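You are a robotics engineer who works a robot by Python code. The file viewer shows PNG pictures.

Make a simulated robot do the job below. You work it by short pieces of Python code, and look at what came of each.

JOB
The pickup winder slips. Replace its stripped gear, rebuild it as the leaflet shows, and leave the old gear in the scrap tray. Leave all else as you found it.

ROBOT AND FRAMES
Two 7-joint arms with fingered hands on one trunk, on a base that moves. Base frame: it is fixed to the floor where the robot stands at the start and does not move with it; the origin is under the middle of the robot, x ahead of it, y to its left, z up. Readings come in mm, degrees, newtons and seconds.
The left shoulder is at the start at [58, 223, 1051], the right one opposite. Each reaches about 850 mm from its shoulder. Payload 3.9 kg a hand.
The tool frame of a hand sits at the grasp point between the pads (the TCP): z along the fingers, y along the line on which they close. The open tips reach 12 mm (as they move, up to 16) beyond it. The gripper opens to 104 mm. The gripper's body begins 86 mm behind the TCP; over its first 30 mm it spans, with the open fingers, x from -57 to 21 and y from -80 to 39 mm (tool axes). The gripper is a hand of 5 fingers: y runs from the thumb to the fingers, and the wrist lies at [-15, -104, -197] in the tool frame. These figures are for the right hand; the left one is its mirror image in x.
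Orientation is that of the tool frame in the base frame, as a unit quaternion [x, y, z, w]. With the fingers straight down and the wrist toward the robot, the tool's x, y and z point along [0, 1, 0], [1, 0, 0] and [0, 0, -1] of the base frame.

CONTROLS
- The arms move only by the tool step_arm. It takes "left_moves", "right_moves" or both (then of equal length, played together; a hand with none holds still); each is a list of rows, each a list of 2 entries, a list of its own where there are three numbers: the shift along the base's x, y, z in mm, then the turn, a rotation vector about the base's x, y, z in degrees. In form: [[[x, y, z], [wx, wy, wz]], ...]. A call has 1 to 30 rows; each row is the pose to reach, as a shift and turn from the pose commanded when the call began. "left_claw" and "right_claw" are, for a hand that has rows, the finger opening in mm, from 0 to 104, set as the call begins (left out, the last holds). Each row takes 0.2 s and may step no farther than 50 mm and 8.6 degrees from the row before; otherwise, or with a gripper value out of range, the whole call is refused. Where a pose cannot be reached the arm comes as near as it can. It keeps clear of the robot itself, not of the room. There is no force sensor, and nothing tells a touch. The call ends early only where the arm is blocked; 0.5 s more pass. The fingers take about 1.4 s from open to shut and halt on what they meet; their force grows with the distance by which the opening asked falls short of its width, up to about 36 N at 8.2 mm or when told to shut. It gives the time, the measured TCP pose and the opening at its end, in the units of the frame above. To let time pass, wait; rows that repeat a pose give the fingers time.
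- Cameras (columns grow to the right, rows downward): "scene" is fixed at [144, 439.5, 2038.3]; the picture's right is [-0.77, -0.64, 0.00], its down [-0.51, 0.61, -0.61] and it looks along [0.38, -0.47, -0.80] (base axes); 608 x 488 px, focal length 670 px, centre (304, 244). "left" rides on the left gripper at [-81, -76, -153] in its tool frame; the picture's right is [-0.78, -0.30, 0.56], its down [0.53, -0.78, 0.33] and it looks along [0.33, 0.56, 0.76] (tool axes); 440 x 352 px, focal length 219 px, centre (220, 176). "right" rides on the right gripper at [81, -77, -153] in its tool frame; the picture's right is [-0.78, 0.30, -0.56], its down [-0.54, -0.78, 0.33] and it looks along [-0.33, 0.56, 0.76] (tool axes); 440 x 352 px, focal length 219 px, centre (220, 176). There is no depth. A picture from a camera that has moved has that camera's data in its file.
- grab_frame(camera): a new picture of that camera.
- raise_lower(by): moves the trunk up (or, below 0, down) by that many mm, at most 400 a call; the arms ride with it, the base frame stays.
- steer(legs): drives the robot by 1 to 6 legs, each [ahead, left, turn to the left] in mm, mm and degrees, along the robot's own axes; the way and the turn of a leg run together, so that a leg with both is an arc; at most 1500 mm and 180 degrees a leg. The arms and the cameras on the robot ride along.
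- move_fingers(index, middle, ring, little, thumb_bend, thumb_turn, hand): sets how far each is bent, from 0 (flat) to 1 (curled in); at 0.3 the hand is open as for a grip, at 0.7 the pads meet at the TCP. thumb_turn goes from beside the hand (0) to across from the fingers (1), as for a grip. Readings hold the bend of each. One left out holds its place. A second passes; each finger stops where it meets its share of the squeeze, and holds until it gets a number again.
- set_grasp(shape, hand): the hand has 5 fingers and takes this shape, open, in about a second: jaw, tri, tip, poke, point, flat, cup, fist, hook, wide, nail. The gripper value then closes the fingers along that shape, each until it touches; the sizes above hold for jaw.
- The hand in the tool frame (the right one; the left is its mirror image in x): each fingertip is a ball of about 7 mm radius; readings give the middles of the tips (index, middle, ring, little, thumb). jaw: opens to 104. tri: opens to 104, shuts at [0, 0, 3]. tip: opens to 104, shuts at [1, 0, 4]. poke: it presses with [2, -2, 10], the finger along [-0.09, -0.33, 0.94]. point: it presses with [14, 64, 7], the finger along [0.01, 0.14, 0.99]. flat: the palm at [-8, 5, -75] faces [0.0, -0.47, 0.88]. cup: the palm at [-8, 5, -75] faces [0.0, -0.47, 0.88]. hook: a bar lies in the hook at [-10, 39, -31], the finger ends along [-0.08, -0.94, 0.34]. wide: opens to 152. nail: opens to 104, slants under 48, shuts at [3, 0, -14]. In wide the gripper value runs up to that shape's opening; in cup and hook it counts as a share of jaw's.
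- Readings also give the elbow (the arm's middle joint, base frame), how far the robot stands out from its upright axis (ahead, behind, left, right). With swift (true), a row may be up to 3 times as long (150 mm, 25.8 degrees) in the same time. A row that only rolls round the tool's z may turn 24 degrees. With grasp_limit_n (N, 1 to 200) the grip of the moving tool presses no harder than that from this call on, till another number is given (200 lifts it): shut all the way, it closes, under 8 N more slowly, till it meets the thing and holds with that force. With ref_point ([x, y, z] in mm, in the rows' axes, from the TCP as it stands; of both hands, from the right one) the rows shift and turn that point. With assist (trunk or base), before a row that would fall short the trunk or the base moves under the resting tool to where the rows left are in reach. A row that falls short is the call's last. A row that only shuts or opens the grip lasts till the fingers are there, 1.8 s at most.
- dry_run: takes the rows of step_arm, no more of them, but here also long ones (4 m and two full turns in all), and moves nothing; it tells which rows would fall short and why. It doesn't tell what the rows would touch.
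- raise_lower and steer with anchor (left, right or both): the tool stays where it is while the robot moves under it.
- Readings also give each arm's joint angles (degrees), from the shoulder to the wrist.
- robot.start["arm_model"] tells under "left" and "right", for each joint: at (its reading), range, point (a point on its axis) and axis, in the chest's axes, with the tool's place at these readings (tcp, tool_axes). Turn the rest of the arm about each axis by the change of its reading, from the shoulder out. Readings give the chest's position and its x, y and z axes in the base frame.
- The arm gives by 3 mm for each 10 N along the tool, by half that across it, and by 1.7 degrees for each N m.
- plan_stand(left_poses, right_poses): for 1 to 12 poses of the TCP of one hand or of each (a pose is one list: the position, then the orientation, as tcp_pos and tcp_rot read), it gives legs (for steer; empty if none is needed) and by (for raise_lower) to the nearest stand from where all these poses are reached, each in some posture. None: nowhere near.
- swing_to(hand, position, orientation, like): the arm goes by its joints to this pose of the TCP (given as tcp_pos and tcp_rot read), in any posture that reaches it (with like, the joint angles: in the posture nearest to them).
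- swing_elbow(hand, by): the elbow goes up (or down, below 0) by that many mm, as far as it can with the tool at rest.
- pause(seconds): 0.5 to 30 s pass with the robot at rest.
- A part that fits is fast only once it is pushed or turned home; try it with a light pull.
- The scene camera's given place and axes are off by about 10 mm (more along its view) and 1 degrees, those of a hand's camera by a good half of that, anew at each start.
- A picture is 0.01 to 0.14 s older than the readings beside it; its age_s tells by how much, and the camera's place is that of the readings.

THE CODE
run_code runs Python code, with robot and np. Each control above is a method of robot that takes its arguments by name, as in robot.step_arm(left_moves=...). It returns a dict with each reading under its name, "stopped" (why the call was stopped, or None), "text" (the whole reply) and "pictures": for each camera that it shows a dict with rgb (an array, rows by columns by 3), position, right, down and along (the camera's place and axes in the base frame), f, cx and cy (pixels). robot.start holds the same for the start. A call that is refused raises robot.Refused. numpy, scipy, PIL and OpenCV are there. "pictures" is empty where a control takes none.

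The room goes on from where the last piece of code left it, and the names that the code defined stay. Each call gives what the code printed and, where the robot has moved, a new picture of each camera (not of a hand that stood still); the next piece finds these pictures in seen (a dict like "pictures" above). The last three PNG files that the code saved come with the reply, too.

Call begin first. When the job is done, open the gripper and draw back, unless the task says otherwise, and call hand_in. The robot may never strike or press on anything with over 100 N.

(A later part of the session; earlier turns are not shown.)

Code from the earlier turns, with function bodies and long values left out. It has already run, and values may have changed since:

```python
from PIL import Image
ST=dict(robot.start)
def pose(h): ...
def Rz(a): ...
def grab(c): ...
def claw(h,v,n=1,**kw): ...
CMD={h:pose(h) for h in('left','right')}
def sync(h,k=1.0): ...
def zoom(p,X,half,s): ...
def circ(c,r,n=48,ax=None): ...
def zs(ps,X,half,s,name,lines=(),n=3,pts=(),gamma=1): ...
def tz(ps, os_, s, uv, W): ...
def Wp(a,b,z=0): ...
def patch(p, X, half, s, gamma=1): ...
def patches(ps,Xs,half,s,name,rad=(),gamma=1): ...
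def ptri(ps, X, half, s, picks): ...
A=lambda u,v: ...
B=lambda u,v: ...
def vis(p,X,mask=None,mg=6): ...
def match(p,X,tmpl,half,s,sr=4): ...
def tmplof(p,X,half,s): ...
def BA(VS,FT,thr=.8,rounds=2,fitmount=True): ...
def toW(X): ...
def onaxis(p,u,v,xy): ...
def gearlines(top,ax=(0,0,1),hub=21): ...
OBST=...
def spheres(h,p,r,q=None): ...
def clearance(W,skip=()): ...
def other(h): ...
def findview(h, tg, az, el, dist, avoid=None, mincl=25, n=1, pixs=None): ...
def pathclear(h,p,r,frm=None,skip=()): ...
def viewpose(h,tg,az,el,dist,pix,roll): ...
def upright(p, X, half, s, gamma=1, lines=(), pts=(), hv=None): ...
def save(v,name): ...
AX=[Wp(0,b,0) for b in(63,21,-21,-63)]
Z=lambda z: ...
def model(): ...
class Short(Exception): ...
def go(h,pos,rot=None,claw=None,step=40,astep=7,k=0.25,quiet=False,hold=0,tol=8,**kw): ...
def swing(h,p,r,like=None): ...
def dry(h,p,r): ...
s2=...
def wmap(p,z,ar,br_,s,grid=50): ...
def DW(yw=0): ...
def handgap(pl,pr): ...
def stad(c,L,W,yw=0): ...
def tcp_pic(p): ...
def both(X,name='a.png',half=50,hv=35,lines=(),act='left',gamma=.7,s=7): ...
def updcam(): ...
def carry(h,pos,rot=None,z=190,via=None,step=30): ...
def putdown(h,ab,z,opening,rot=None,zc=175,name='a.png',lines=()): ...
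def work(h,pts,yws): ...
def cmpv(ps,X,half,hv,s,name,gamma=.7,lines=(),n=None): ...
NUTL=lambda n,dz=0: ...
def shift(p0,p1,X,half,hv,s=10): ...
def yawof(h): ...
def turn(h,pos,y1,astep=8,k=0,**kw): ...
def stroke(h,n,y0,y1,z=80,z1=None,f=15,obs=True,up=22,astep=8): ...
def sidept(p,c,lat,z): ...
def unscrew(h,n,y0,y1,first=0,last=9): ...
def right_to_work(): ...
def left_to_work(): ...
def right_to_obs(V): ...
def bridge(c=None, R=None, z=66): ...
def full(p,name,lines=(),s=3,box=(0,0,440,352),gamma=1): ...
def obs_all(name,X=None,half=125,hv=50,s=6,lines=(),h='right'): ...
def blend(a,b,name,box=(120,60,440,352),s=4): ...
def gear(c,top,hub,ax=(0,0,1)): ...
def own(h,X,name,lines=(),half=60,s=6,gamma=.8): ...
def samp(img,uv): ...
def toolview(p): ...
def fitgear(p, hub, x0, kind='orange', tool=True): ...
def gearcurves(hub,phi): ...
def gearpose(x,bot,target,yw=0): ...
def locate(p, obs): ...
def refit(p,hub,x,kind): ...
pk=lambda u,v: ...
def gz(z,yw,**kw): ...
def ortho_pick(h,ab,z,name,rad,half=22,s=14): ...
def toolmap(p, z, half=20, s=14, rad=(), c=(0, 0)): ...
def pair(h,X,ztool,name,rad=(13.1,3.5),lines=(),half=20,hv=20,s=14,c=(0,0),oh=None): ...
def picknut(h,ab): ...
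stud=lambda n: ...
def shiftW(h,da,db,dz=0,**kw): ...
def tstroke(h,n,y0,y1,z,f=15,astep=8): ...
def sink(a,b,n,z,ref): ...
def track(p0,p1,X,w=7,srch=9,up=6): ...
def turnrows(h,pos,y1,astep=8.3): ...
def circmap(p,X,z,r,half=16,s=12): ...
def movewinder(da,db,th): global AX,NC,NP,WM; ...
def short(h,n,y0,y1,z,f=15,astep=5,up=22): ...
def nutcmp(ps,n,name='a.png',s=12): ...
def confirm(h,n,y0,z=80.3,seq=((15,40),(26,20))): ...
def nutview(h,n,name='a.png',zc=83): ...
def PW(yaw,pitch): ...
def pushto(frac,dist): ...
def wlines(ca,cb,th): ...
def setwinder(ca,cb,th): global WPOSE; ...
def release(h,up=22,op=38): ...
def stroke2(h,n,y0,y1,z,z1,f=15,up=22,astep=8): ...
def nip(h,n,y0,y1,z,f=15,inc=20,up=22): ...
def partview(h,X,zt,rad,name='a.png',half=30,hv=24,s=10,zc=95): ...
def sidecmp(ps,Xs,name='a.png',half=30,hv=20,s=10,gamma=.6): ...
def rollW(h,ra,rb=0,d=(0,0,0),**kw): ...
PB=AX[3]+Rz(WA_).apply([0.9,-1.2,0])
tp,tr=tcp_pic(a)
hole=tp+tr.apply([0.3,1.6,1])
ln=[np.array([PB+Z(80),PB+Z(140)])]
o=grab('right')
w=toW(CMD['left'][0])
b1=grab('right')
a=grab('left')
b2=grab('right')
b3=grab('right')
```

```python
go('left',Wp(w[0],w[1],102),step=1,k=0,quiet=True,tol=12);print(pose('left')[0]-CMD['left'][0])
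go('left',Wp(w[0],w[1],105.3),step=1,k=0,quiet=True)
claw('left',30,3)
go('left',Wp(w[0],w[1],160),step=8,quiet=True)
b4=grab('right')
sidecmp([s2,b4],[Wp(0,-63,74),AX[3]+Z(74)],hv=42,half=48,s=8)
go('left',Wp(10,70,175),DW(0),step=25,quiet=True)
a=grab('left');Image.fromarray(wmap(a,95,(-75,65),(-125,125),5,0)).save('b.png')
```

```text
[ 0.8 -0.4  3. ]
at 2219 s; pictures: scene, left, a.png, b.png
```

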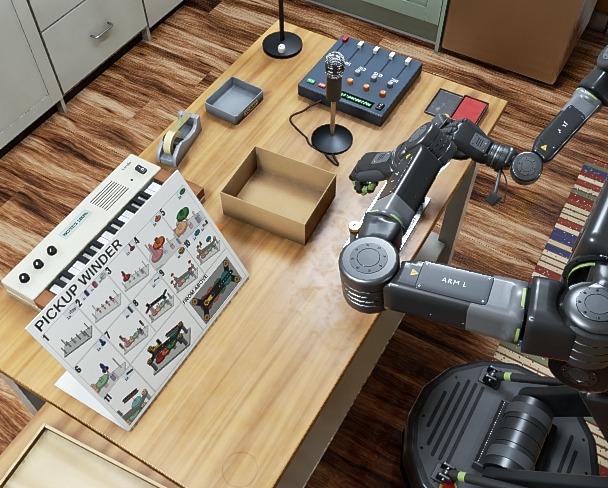

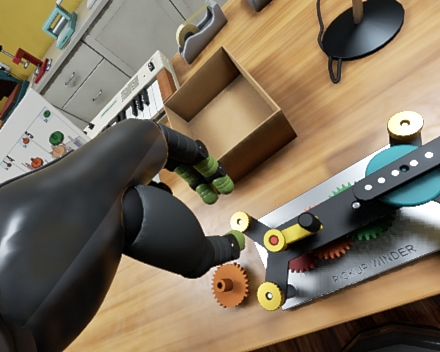

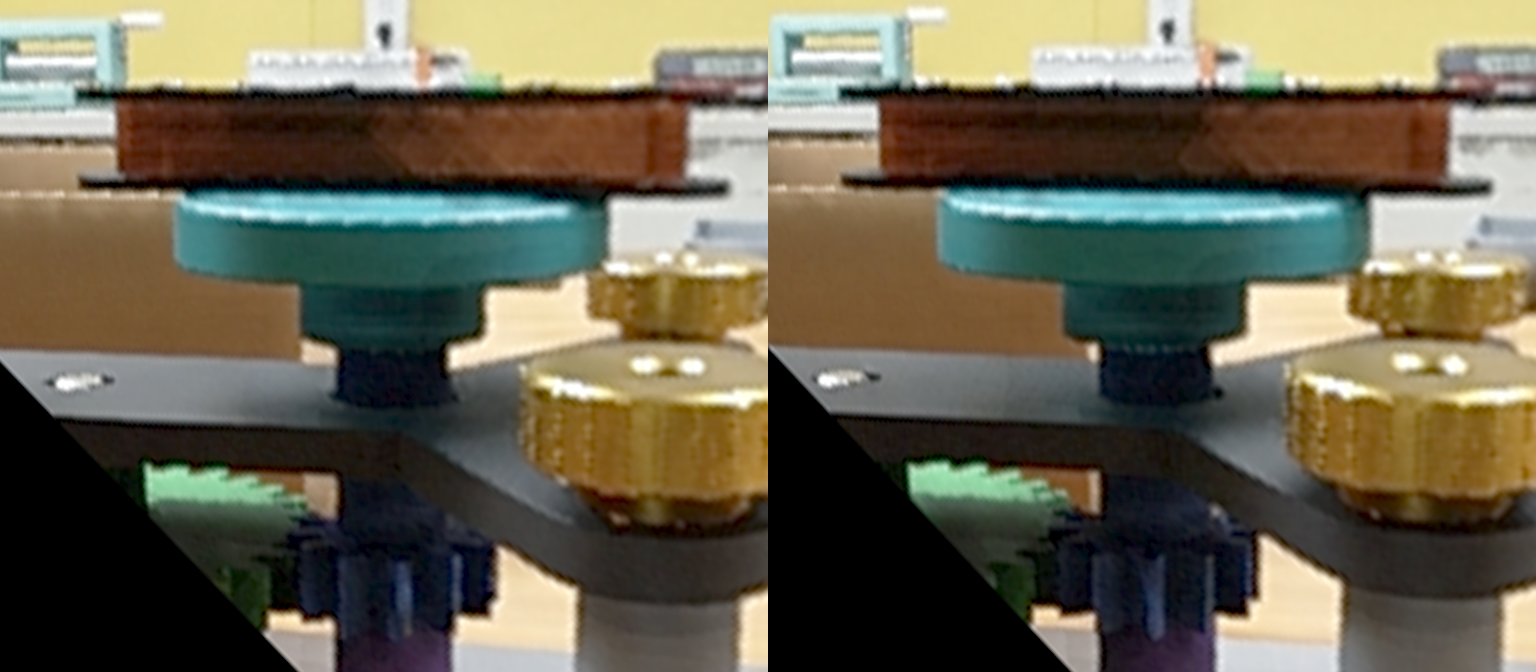

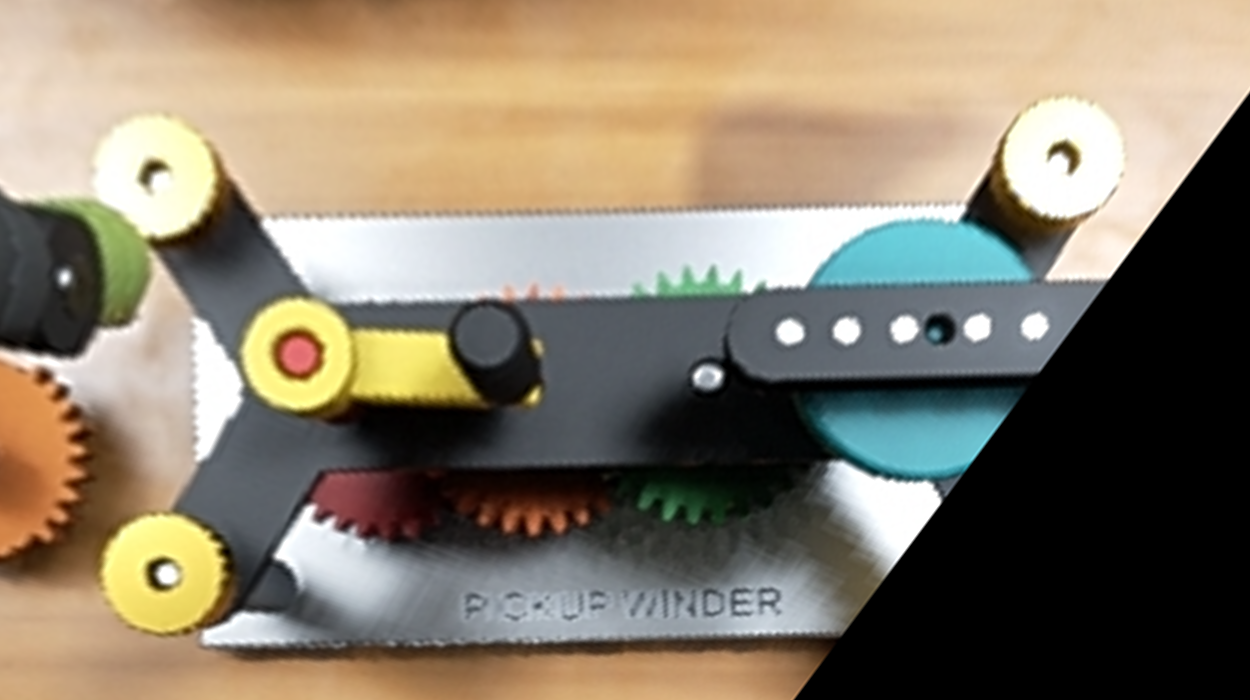

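```python
C0=toW(AX[0])[:2]+np.array([0.3,-0.3])
def knob(phi): return C0+40*np.array([np.sin(np.radians(phi)),-np.cos(np.radians(phi))])
go('left',Wp(*knob(0),150),DW(0),claw=30,step=20,quiet=True)
go('left',Wp(*knob(0),113),step=8,quiet=True)
claw('left',15,2,grasp_limit_n=6)
K=[grab('left')];KO=[grab('right')]
for phi in (3,6,9):
    go('left',Wp(*knob(phi),113),step=0.5,k=0,quiet=True);K.append(grab('left'));KO.append(grab('right'));print(phi,pose('left')[0]-CMD['left'][0],ST['left_finger_gap'])
Image.fromarray(np.hstack([wmap(p,105,(-60,50),(-115,85),2.4,0) for p in K])).save('a.png')
sidecmp(KO,[AX[3]+Z(80)]*4,hv=36,half=48,s=5,name='b.png')
```

```text
3 [ 1.1 -1.2  0.1] 12.0
6 [ 0.3  0.1 -0.5] 9.6
9 [ 0.6 -0.1  0.8] 9.6
at 2227 s; pictures: scene, left, a.png, b.png
```

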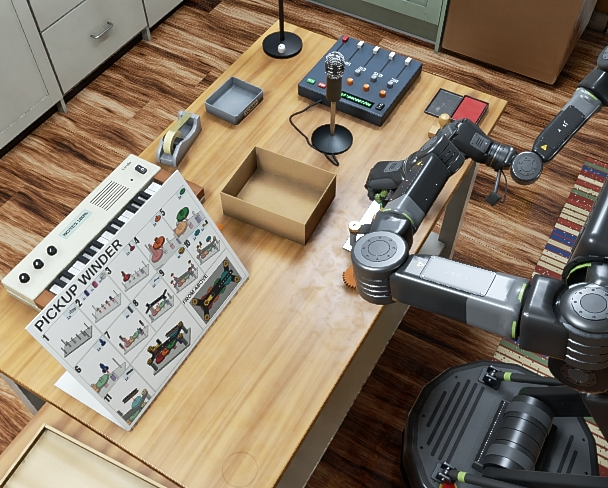

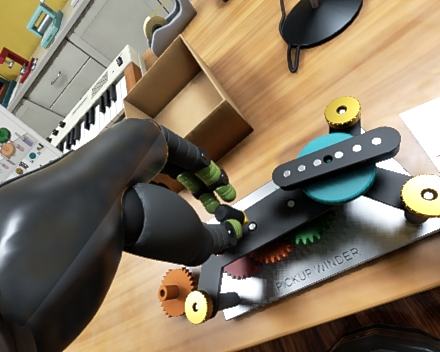

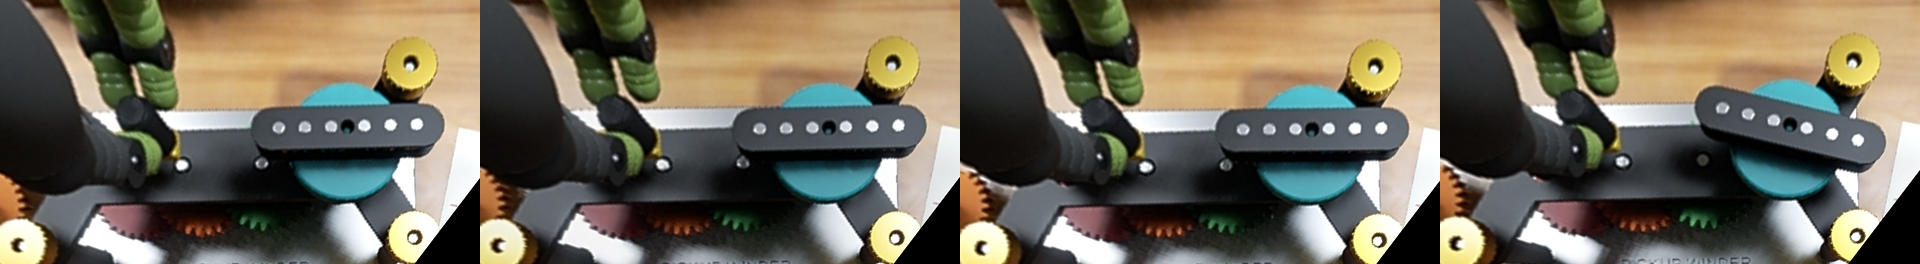

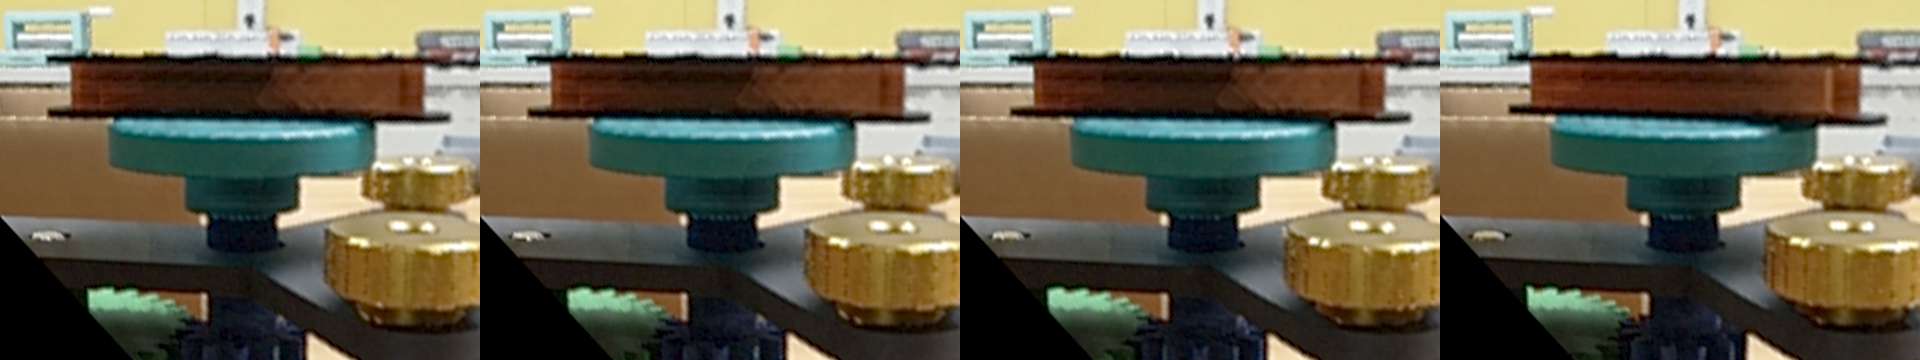

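```python
K=[]
for phi in (13,17,21,25,29,33):
    go('left',Wp(*knob(phi),113),step=0.7,k=0,quiet=True);K.append(grab('left'));print(phi,pose('left')[0]-CMD['left'][0],ST['left_finger_gap'])
ims=[wmap(p,105,(-60,55),(-115,85),3,0) for p in K]
Image.fromarray(np.vstack([np.hstack(ims[:3]),np.hstack(ims[3:])])).save('a.png')
```

```text
13 [ 0.8 -1.3  0.1] 15.0
17 [ 0.7 -0.9  0.9] 14.3
21 [ 0.6 -0.7 -1. ] 12.9
25 [ 0.5 -1.2  1.2] 14.7
29 [ 0.4 -1.   0.5] 14.4
33 [ 0.6 -1.  -1. ] 14.2
at 2234 s; pictures: scene, left, a.png
```

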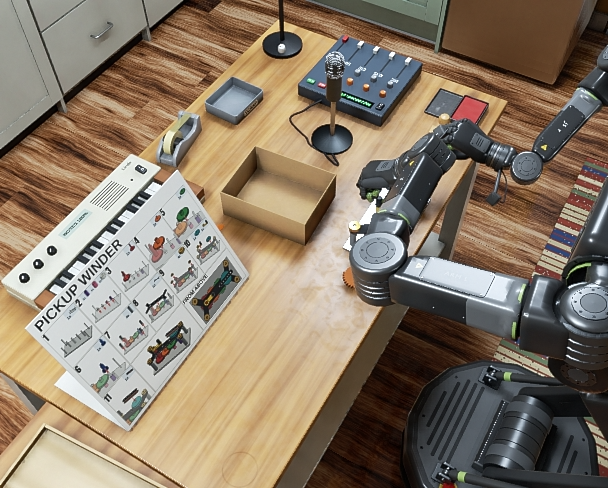

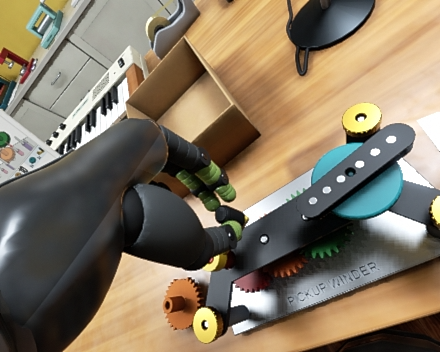

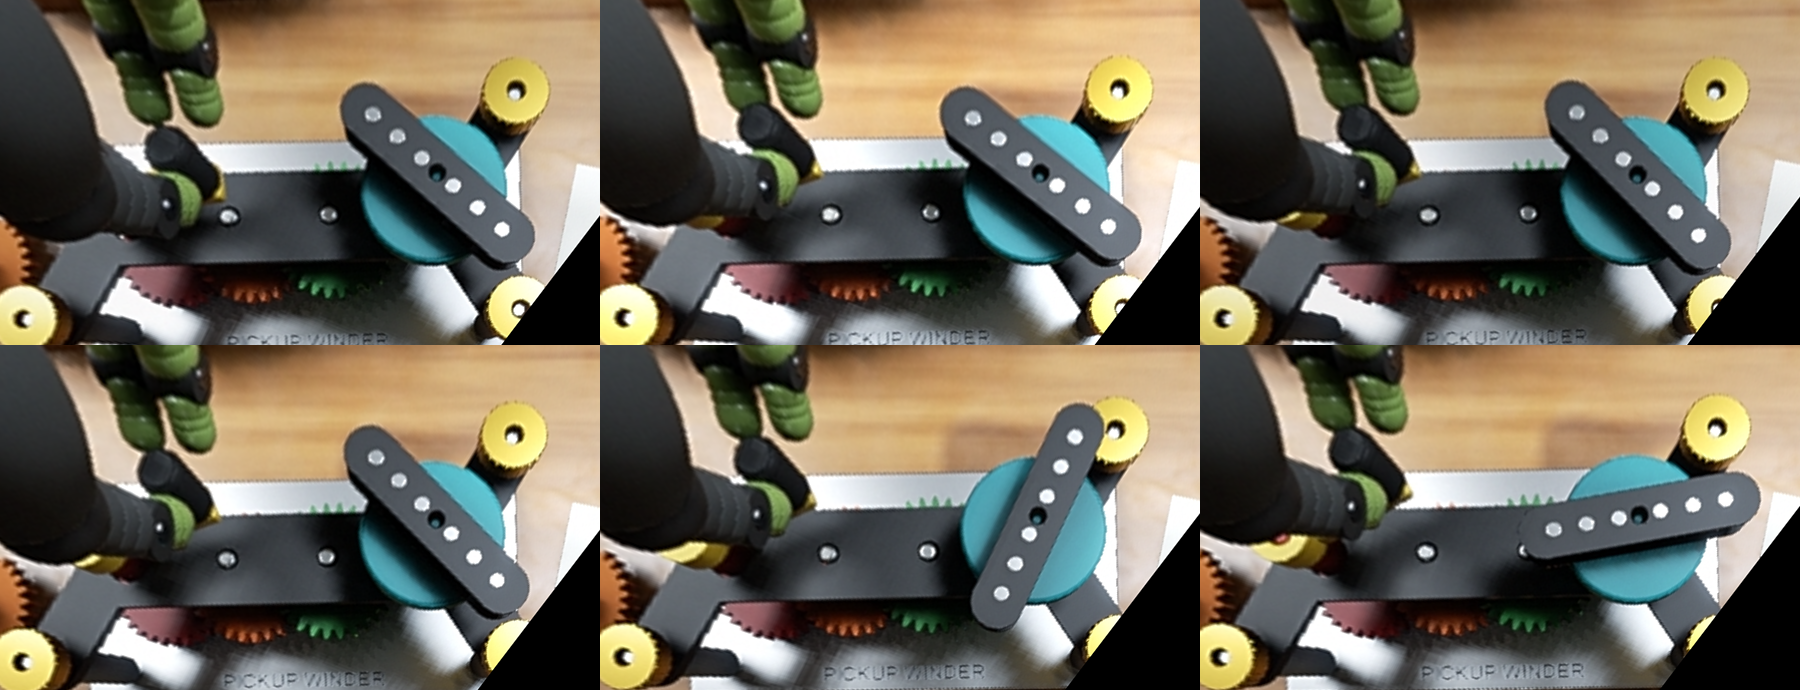

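```python
claw('left',9,2,grasp_limit_n=6)
K=[]
for phi in (22,12,4,0):
    go('left',Wp(*knob(phi),113),step=0.5,k=0,quiet=True);K.append(grab('left'));print(phi,pose('left')[0]-CMD['left'][0],ST['left_finger_gap'])
ims=[wmap(p,105,(-60,55),(-115,85),3,0) for p in K]
Image.fromarray(np.vstack([np.hstack(ims[:2]),np.hstack(ims[2:])])).save('a.png')
```

```text
22 [2.3 0.1 0.1] 10.8
12 [ 1.8  0.7 -0.6] 11.6
4 [ 0.9 -2.3 -0.7] 11.7
0 [ 1.6 -1.4  0.3] 11.6
at 2246 s; pictures: scene, left, a.png
```

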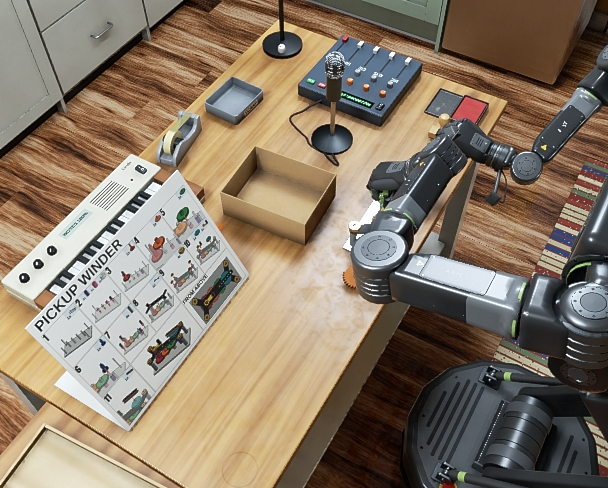

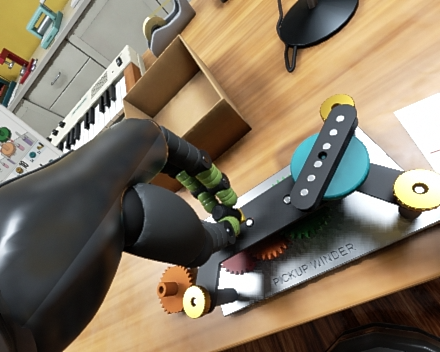

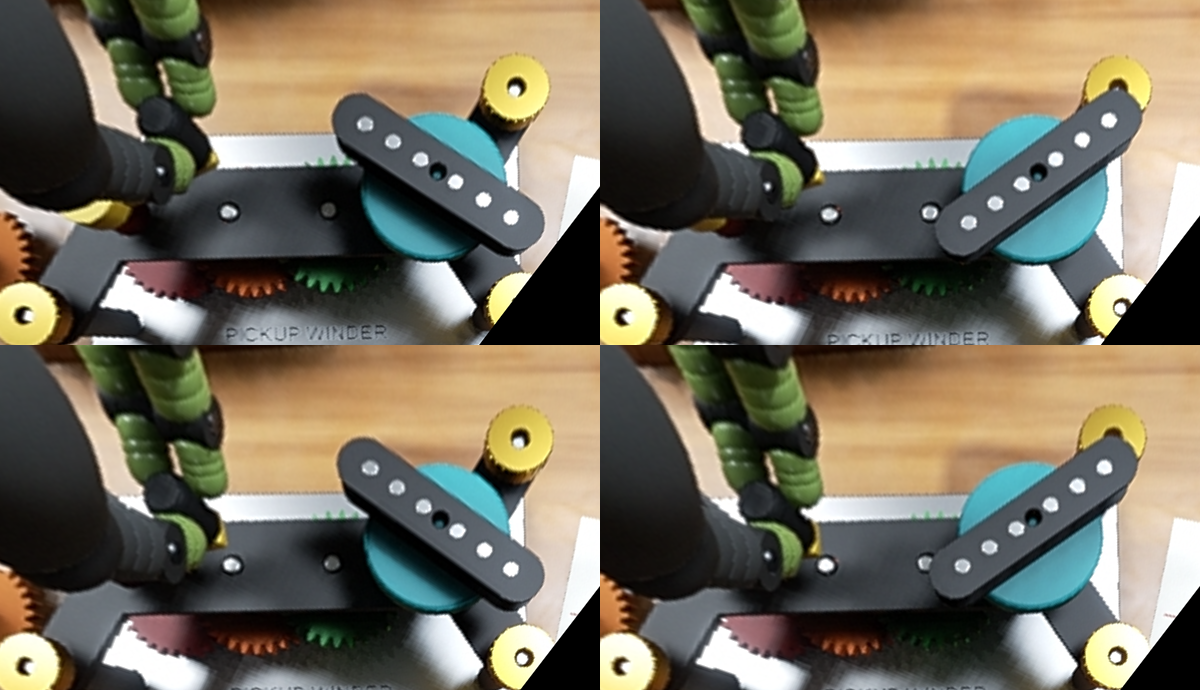

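```python
def bobang(p):
    c=toW(PB);im=wmap(p,105,(c[0]-45,c[0]+45),(c[1]-45,c[1]+45),4,0).astype(float)
    m=((im.min(2)>150)&(np.ptp(im,axis=2)<30)).astype(np.uint8);best=None
    for th in np.arange(-90,90,1.):
        sc=0
        for r in (-29,-18,-7,7,18,29):
            x=180+4*r*np.cos(np.radians(th));y=180-4*r*np.sin(np.radians(th));xi,yi=int(x),int(y)
            inner=im[yi-6:yi+7,xi-6:xi+7].mean()
            dx,dy=4*6*np.sin(np.radians(th)),4*6*np.cos(np.radians(th))
            outer=np.mean([im[int(y+s*dy)-2:int(y+s*dy)+3,int(x+s*dx)-2:int(x+s*dx)+3].mean() for s in(1,-1)])
            sc+=inner-outer
        if best is None or sc>best[0]: best=(sc,th)
    return best[1]
print(bobang(K[-1]),bobang(K[-2]))
phi=0
while phi<14:
    phi+=0.8
    go('left',Wp(*knob(phi),113),step=0.2,k=0,quiet=True);p=grab('left');an=bobang(p);print(round(phi,1),an,end=' | ')
    if an<8: break
Image.fromarray(wmap(p,105,(-60,55),(-115,85),4,0)).save('a.png')
```

```text
38.0 -35.0
0.8 41.0 | 1.6 41.0 | 2.4 41.0 | 3.2 38.0 | 4.0 38.0 | 4.8 38.0 | 5.6 38.0 | 6.4 39.0 | 7.2 39.0 | 8.0 38.0 | 8.8 38.0 | 9.6 38.0 | 10.4 38.0 | 11.2 38.0 | 12.0 38.0 | 12.8 38.0 | 13.6 38.0 | 14.4 38.0 |
at 2260 s; pictures: scene, left, a.png
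```

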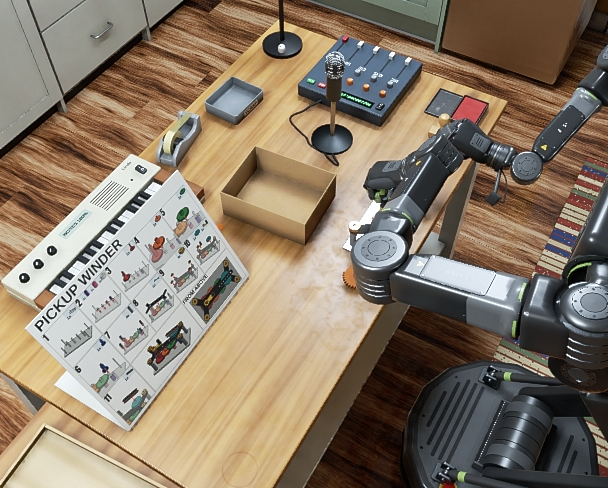

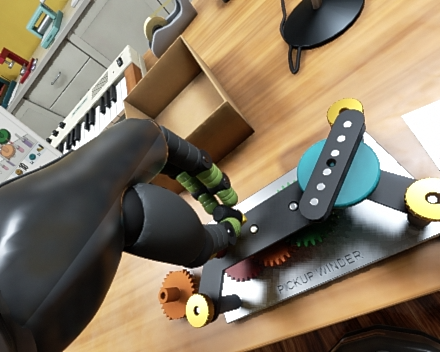

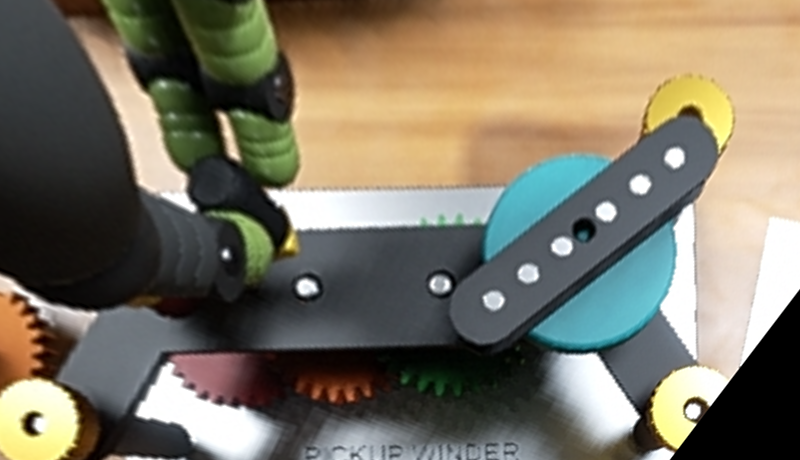

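```python
while phi<26:
    phi+=0.6
    go('left',Wp(*knob(phi),113),step=0.15,k=0,quiet=True);p=grab('left');an=bobang(p);print(round(phi,1),an,end=' | ')
    if an<8: break
Image.fromarray(wmap(p,105,(-60,55),(-115,85),4,0)).save('a.png')
```

```text
15.0 38.0 | 15.6 38.0 | 16.2 38.0 | 16.8 37.0 | 17.4 38.0 | 18.0 28.0 | 18.6 28.0 | 19.2 9.0 | 19.8 4.0 |
at 2270 s; pictures: scene, left, a.png
```

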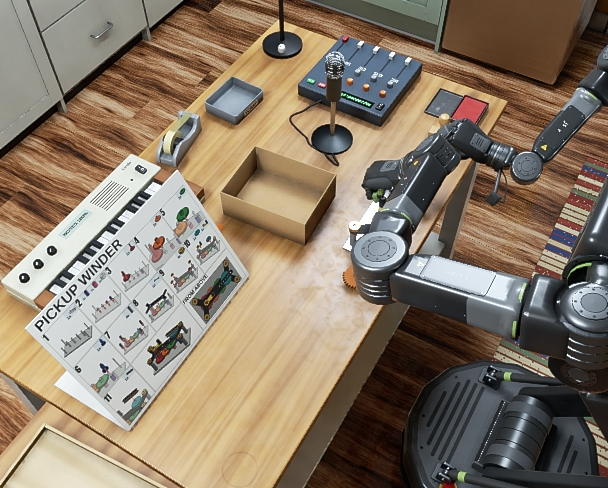

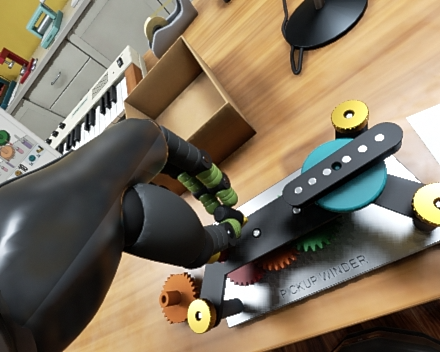

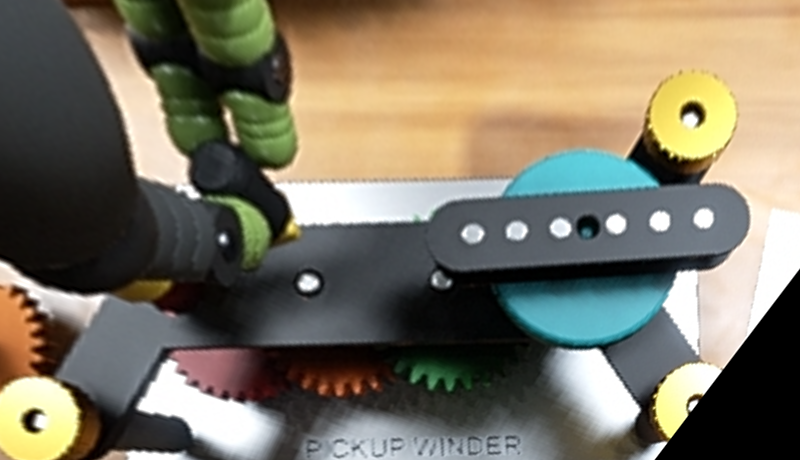

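```python
tot=4;last=4
for phi in (12,5,2,0,-2,-4,-5.5):
    go('left',Wp(*knob(phi),113),step=0.35,k=0,quiet=True);p=grab('left');an=bobang(p);tot+=(an-last+30)%180-30;last=an;print(round(phi,1),tot,end=' | ')
while tot<174 and phi>-16:
    phi-=0.5
    go('left',Wp(*knob(phi),113),step=0.12,k=0,quiet=True);p=grab('left');an=bobang(p);tot+=(an-last+30)%180-30;last=an;print(round(phi,1),tot,end=' | ')
Image.fromarray(wmap(p,105,(-60,55),(-115,85),4,0)).save('a.png')
```

```text
12 2.0 | 5 7.0 | 2 21.0 | 0 57.0 | -2 90.0 | -4 102.0 | -5.5 117.0 | -6.0 126.0 | -6.5 131.0 | -7.0 135.0 | -7.5 142.0 | -8.0 154.0 | -8.5 162.0 | -9.0 168.0 | -9.5 176.0 |
at 2289 s; pictures: scene, left, a.png
```

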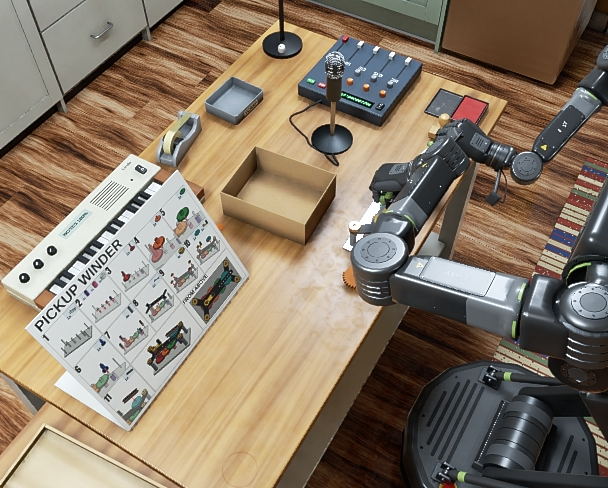

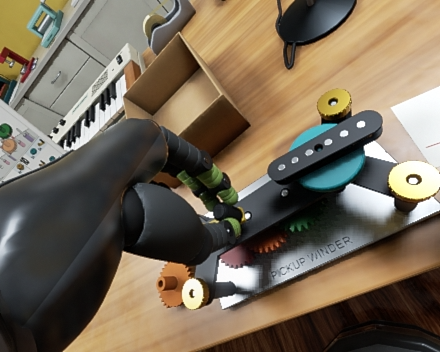

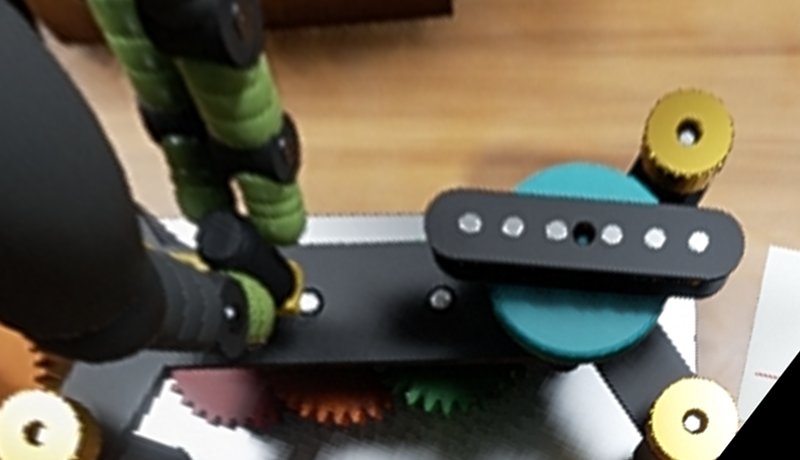

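```python
go('left',Wp(*knob(-2),113),step=0.4,k=0,quiet=True)
claw('left',34,3,grasp_limit_n=22)
go('left',Wp(*knob(-2),165),step=8,quiet=True)
go('left',Wp(10,55,185),step=20,quiet=True)
a=grab('left');Image.fromarray(wmap(a,100,(-75,65),(-125,125),5,0)).save('b.png')
b5=grab('right');sidecmp([s2,b5],[Wp(0,-63,74),AX[3]+Z(74)],hv=42,half=48,s=8)
print(bobang(a))
```

```text
-2.0
at 2296 s; pictures: scene, left, b.png, a.png
```

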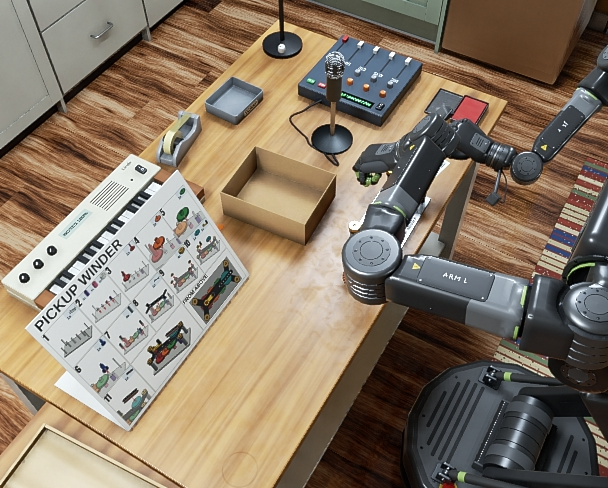

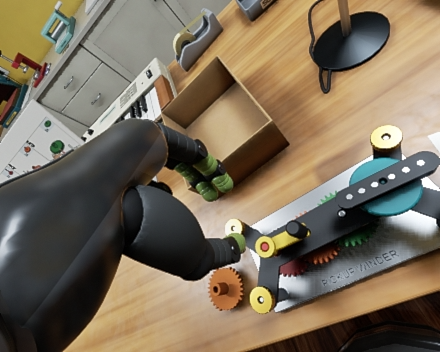

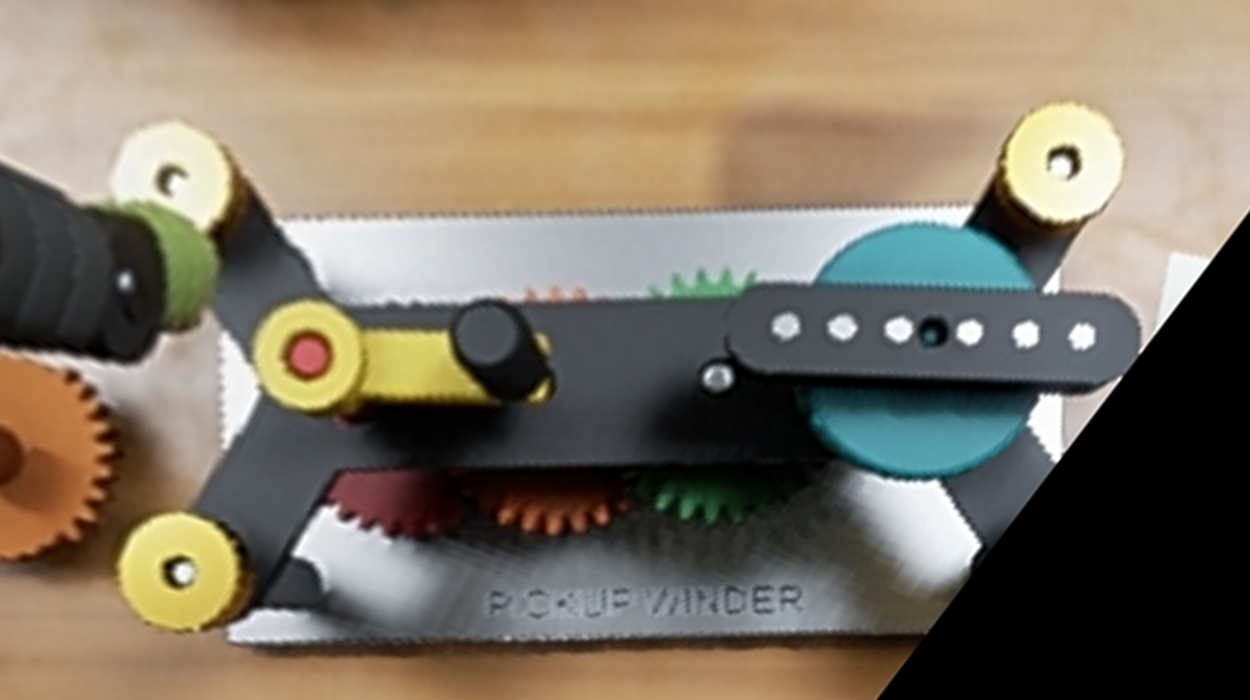

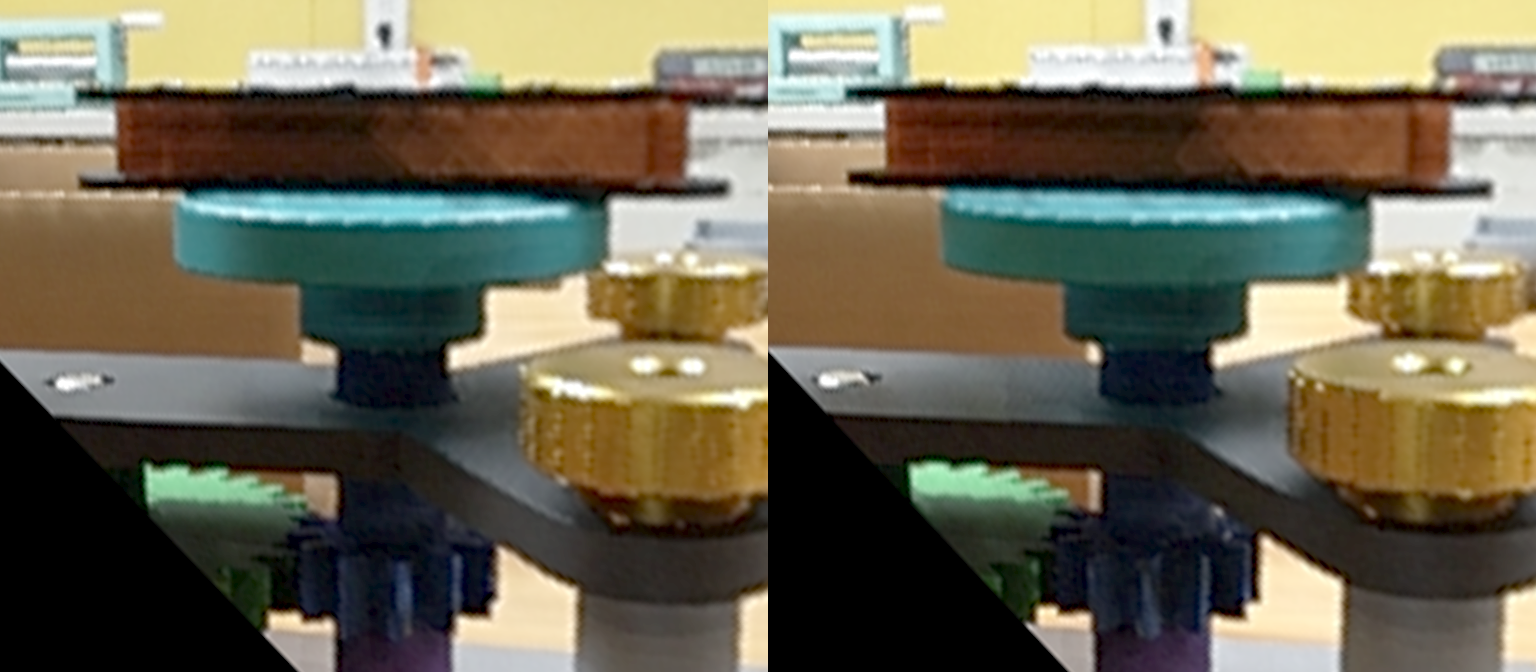

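```python
go('right',CMD['right'][0]+Z(45),quiet=True)
assert dry('left',Wp(120,150,230),DW(0));go('left',Wp(120,150,230),DW(0),quiet=True)
pl=grab('left');sc=grab('scene')
print(OBST)
Image.fromarray(wmap(sc,0,(-150,750),(-650,400),1.3,50)).save('a.png')
Image.fromarray(wmap(pl,0,(300,750),(-450,100),2,50)).save('b.png')
```

```text
{'desk': ([-97, -560, -100], [700, 1300, 0]), 'winder': ([-62, -118, 0], [62, 118, 86]), 'box': ([130, -20, 0], [370, 160, 80]), 'leaf': ([180, 270, 0], [400, 760, 275]), 'mic': ([195, -240, 0], [305, -125, 280]), 'parts': ([-90, 130, 0], [130, 520, 45]), 'stamp': ([-70, -480, 0], [120, -280, 80]), 'crank': ([-8, 55, 0], [8, 71, 95])}
at 2299 s; pictures: scene, right, left, a.png, b.png
```

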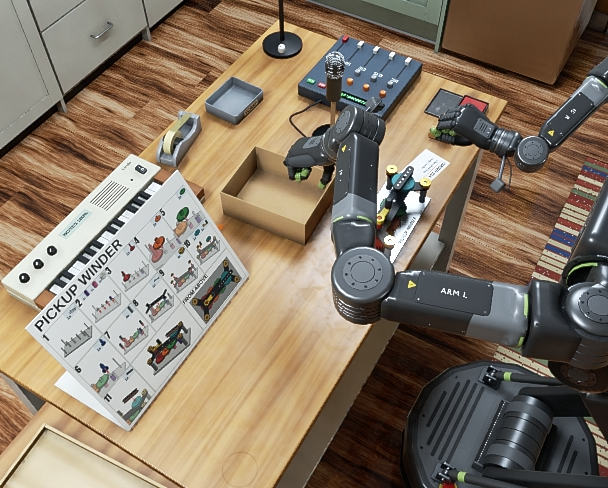

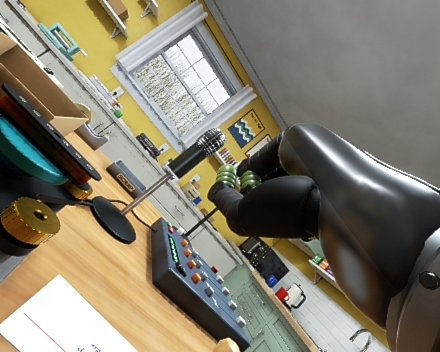

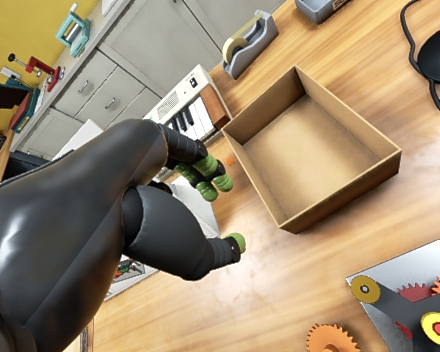

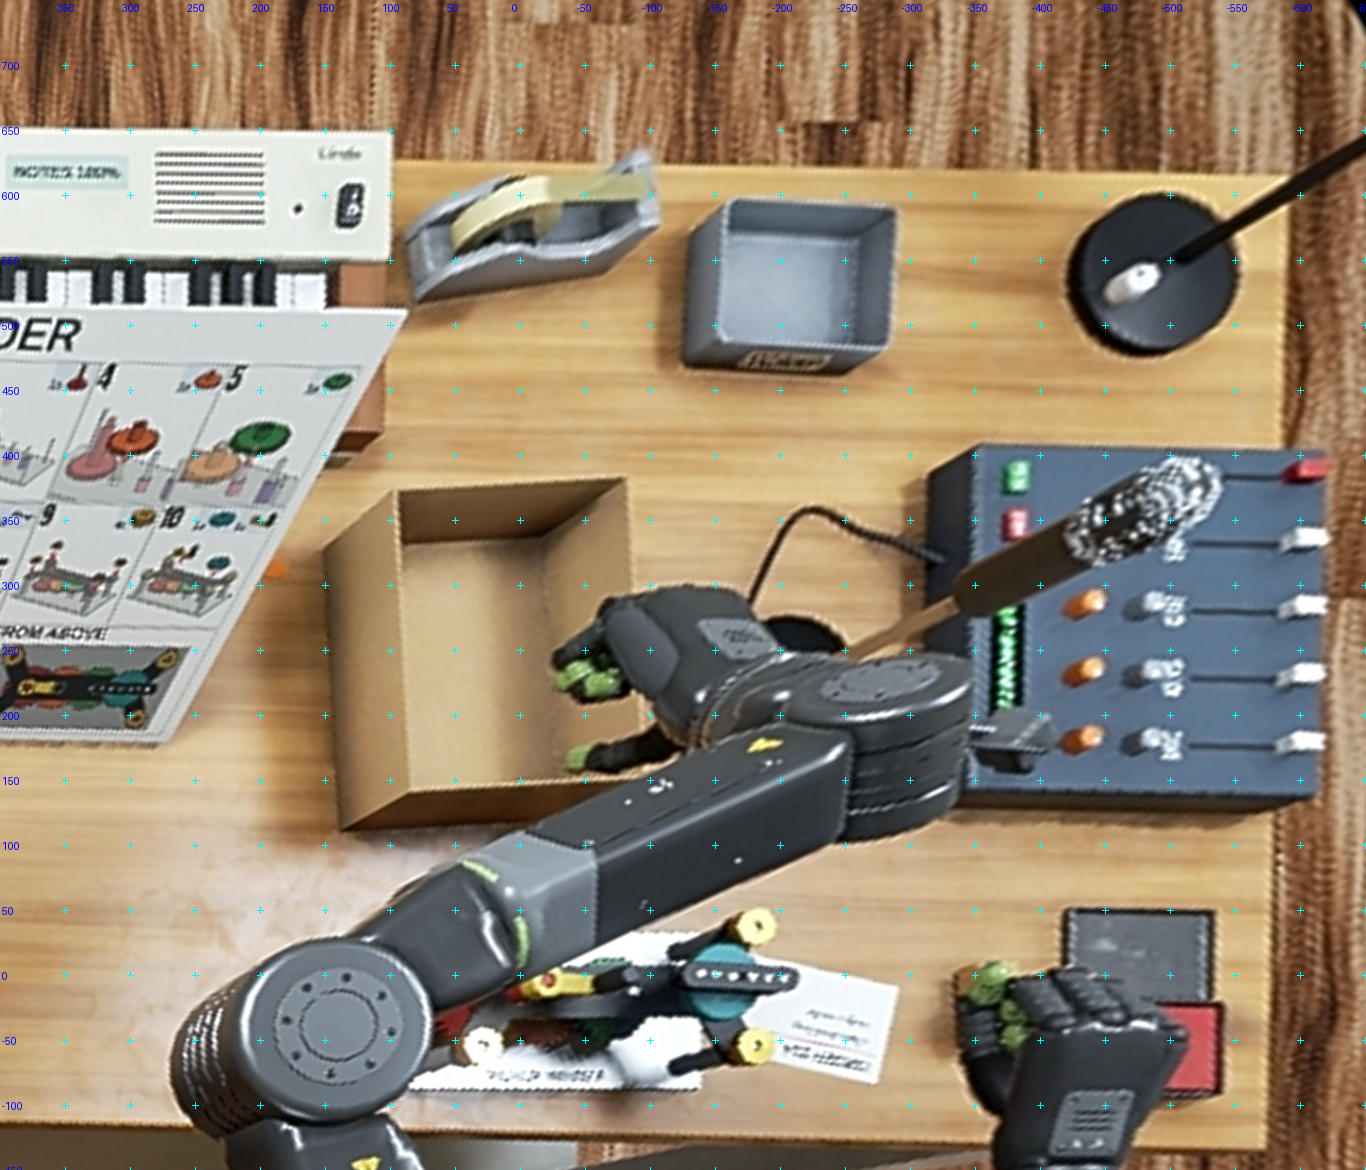

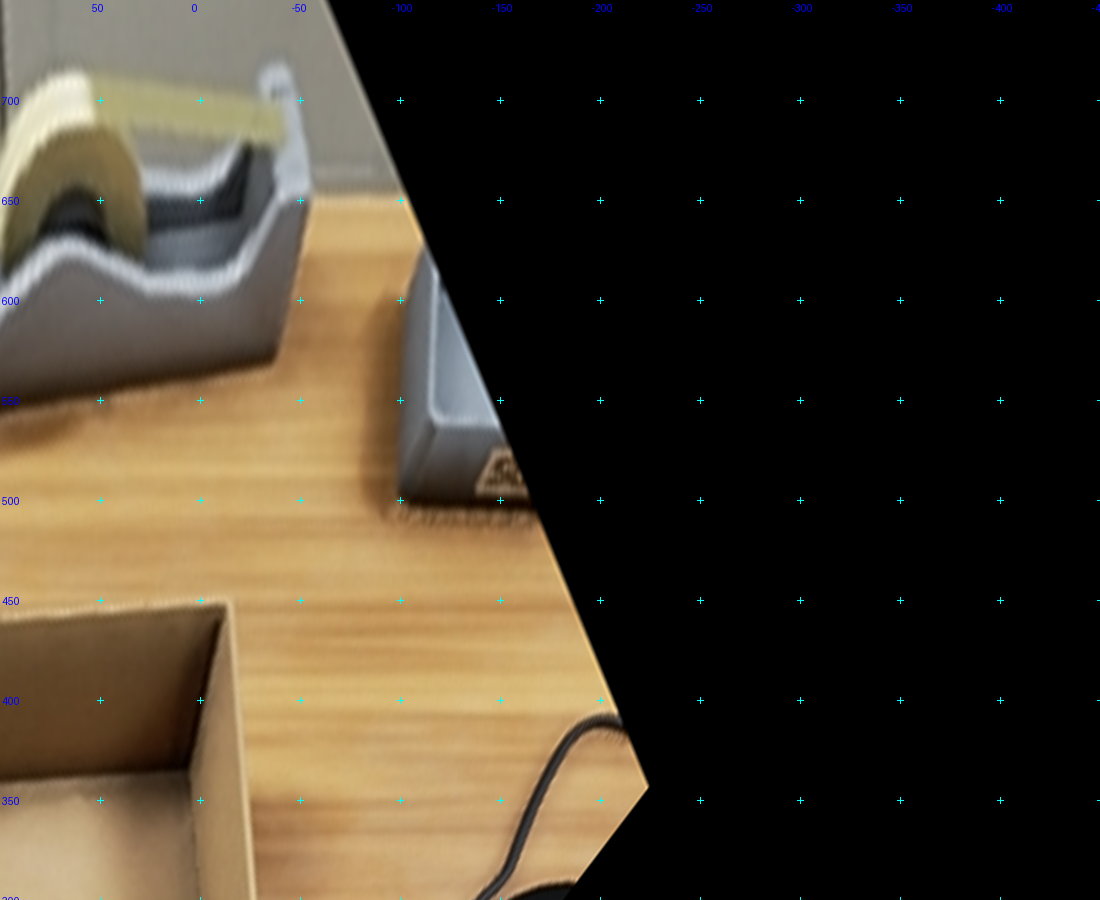

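```python
assert dry('left',Wp(230,60,240),DW(-25));go('left',Wp(230,60,240),DW(-25),quiet=True)
pl2=grab('left')
Image.fromarray(np.hstack([wmap(pl2,0,(450,700),(-290,-50),3,20),wmap(pl2,33,(450,700),(-290,-50),3,20)])).save('b.png')
for h in ('left','right'):
    for yaw,pt in ((0,0),(0,30),(0,50),(-20,30),(-20,50),(-20,65)):
        P_=[list(Wp(545,-160,40))+list(PW(yaw,pt).as_quat())]
        r=robot.plan_stand(**{h+'_poses':P_});print(h,yaw,pt,r.get('legs'),r.get('by'))
print(ST['stands out'],ST['robot x, y, heading'],toW([*ST['robot x, y, heading'][:2],800]))
```

```text
left 0 0 [[675.0, -900.0, 0.0]] 0.0
left 0 30 [[75.0, -150.0, 0.0], [0.0, 0.0, -60.0]] -300.0
left 0 50 [[75.0, -225.0, 0.0], [0.0, 0.0, -30.0]] -300.0
left -20 30 [[75.0, -150.0, 0.0], [0.0, 0.0, -60.0]] -300.0
left -20 50 [[75.0, -225.0, 0.0], [0.0, 0.0, -30.0]] -300.0
left -20 65 [[75.0, -225.0, 0.0], [0.0, 0.0, -30.0]] -300.0
right 0 0 [[675.0, -900.0, 0.0], [0.0, 0.0, 90.0]] -300.0
right 0 30 [[75.0, -75.0, 0.0], [0.0, 0.0, 30.0]] -300.0
right 0 50 [[75.0, -75.0, 0.0], [0.0, 0.0, 30.0]] -300.0
right -20 30 [[75.0, -75.0, 0.0], [0.0, 0.0, 30.0]] -300.0
right -20 50 [[75.0, 0.0, 0.0], [0.0, 0.0, 30.0]] -300.0
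right -20 65 [[75.0, 0.0, 0.0], [0.0, 0.0, 30.0]] -300.0
[758.0, 355.0, 285.0, 602.0] [173.2, -413.3, 9.7] [-467.2  112.9    0. ]
at 2301 s; pictures: scene, left, b.png
```

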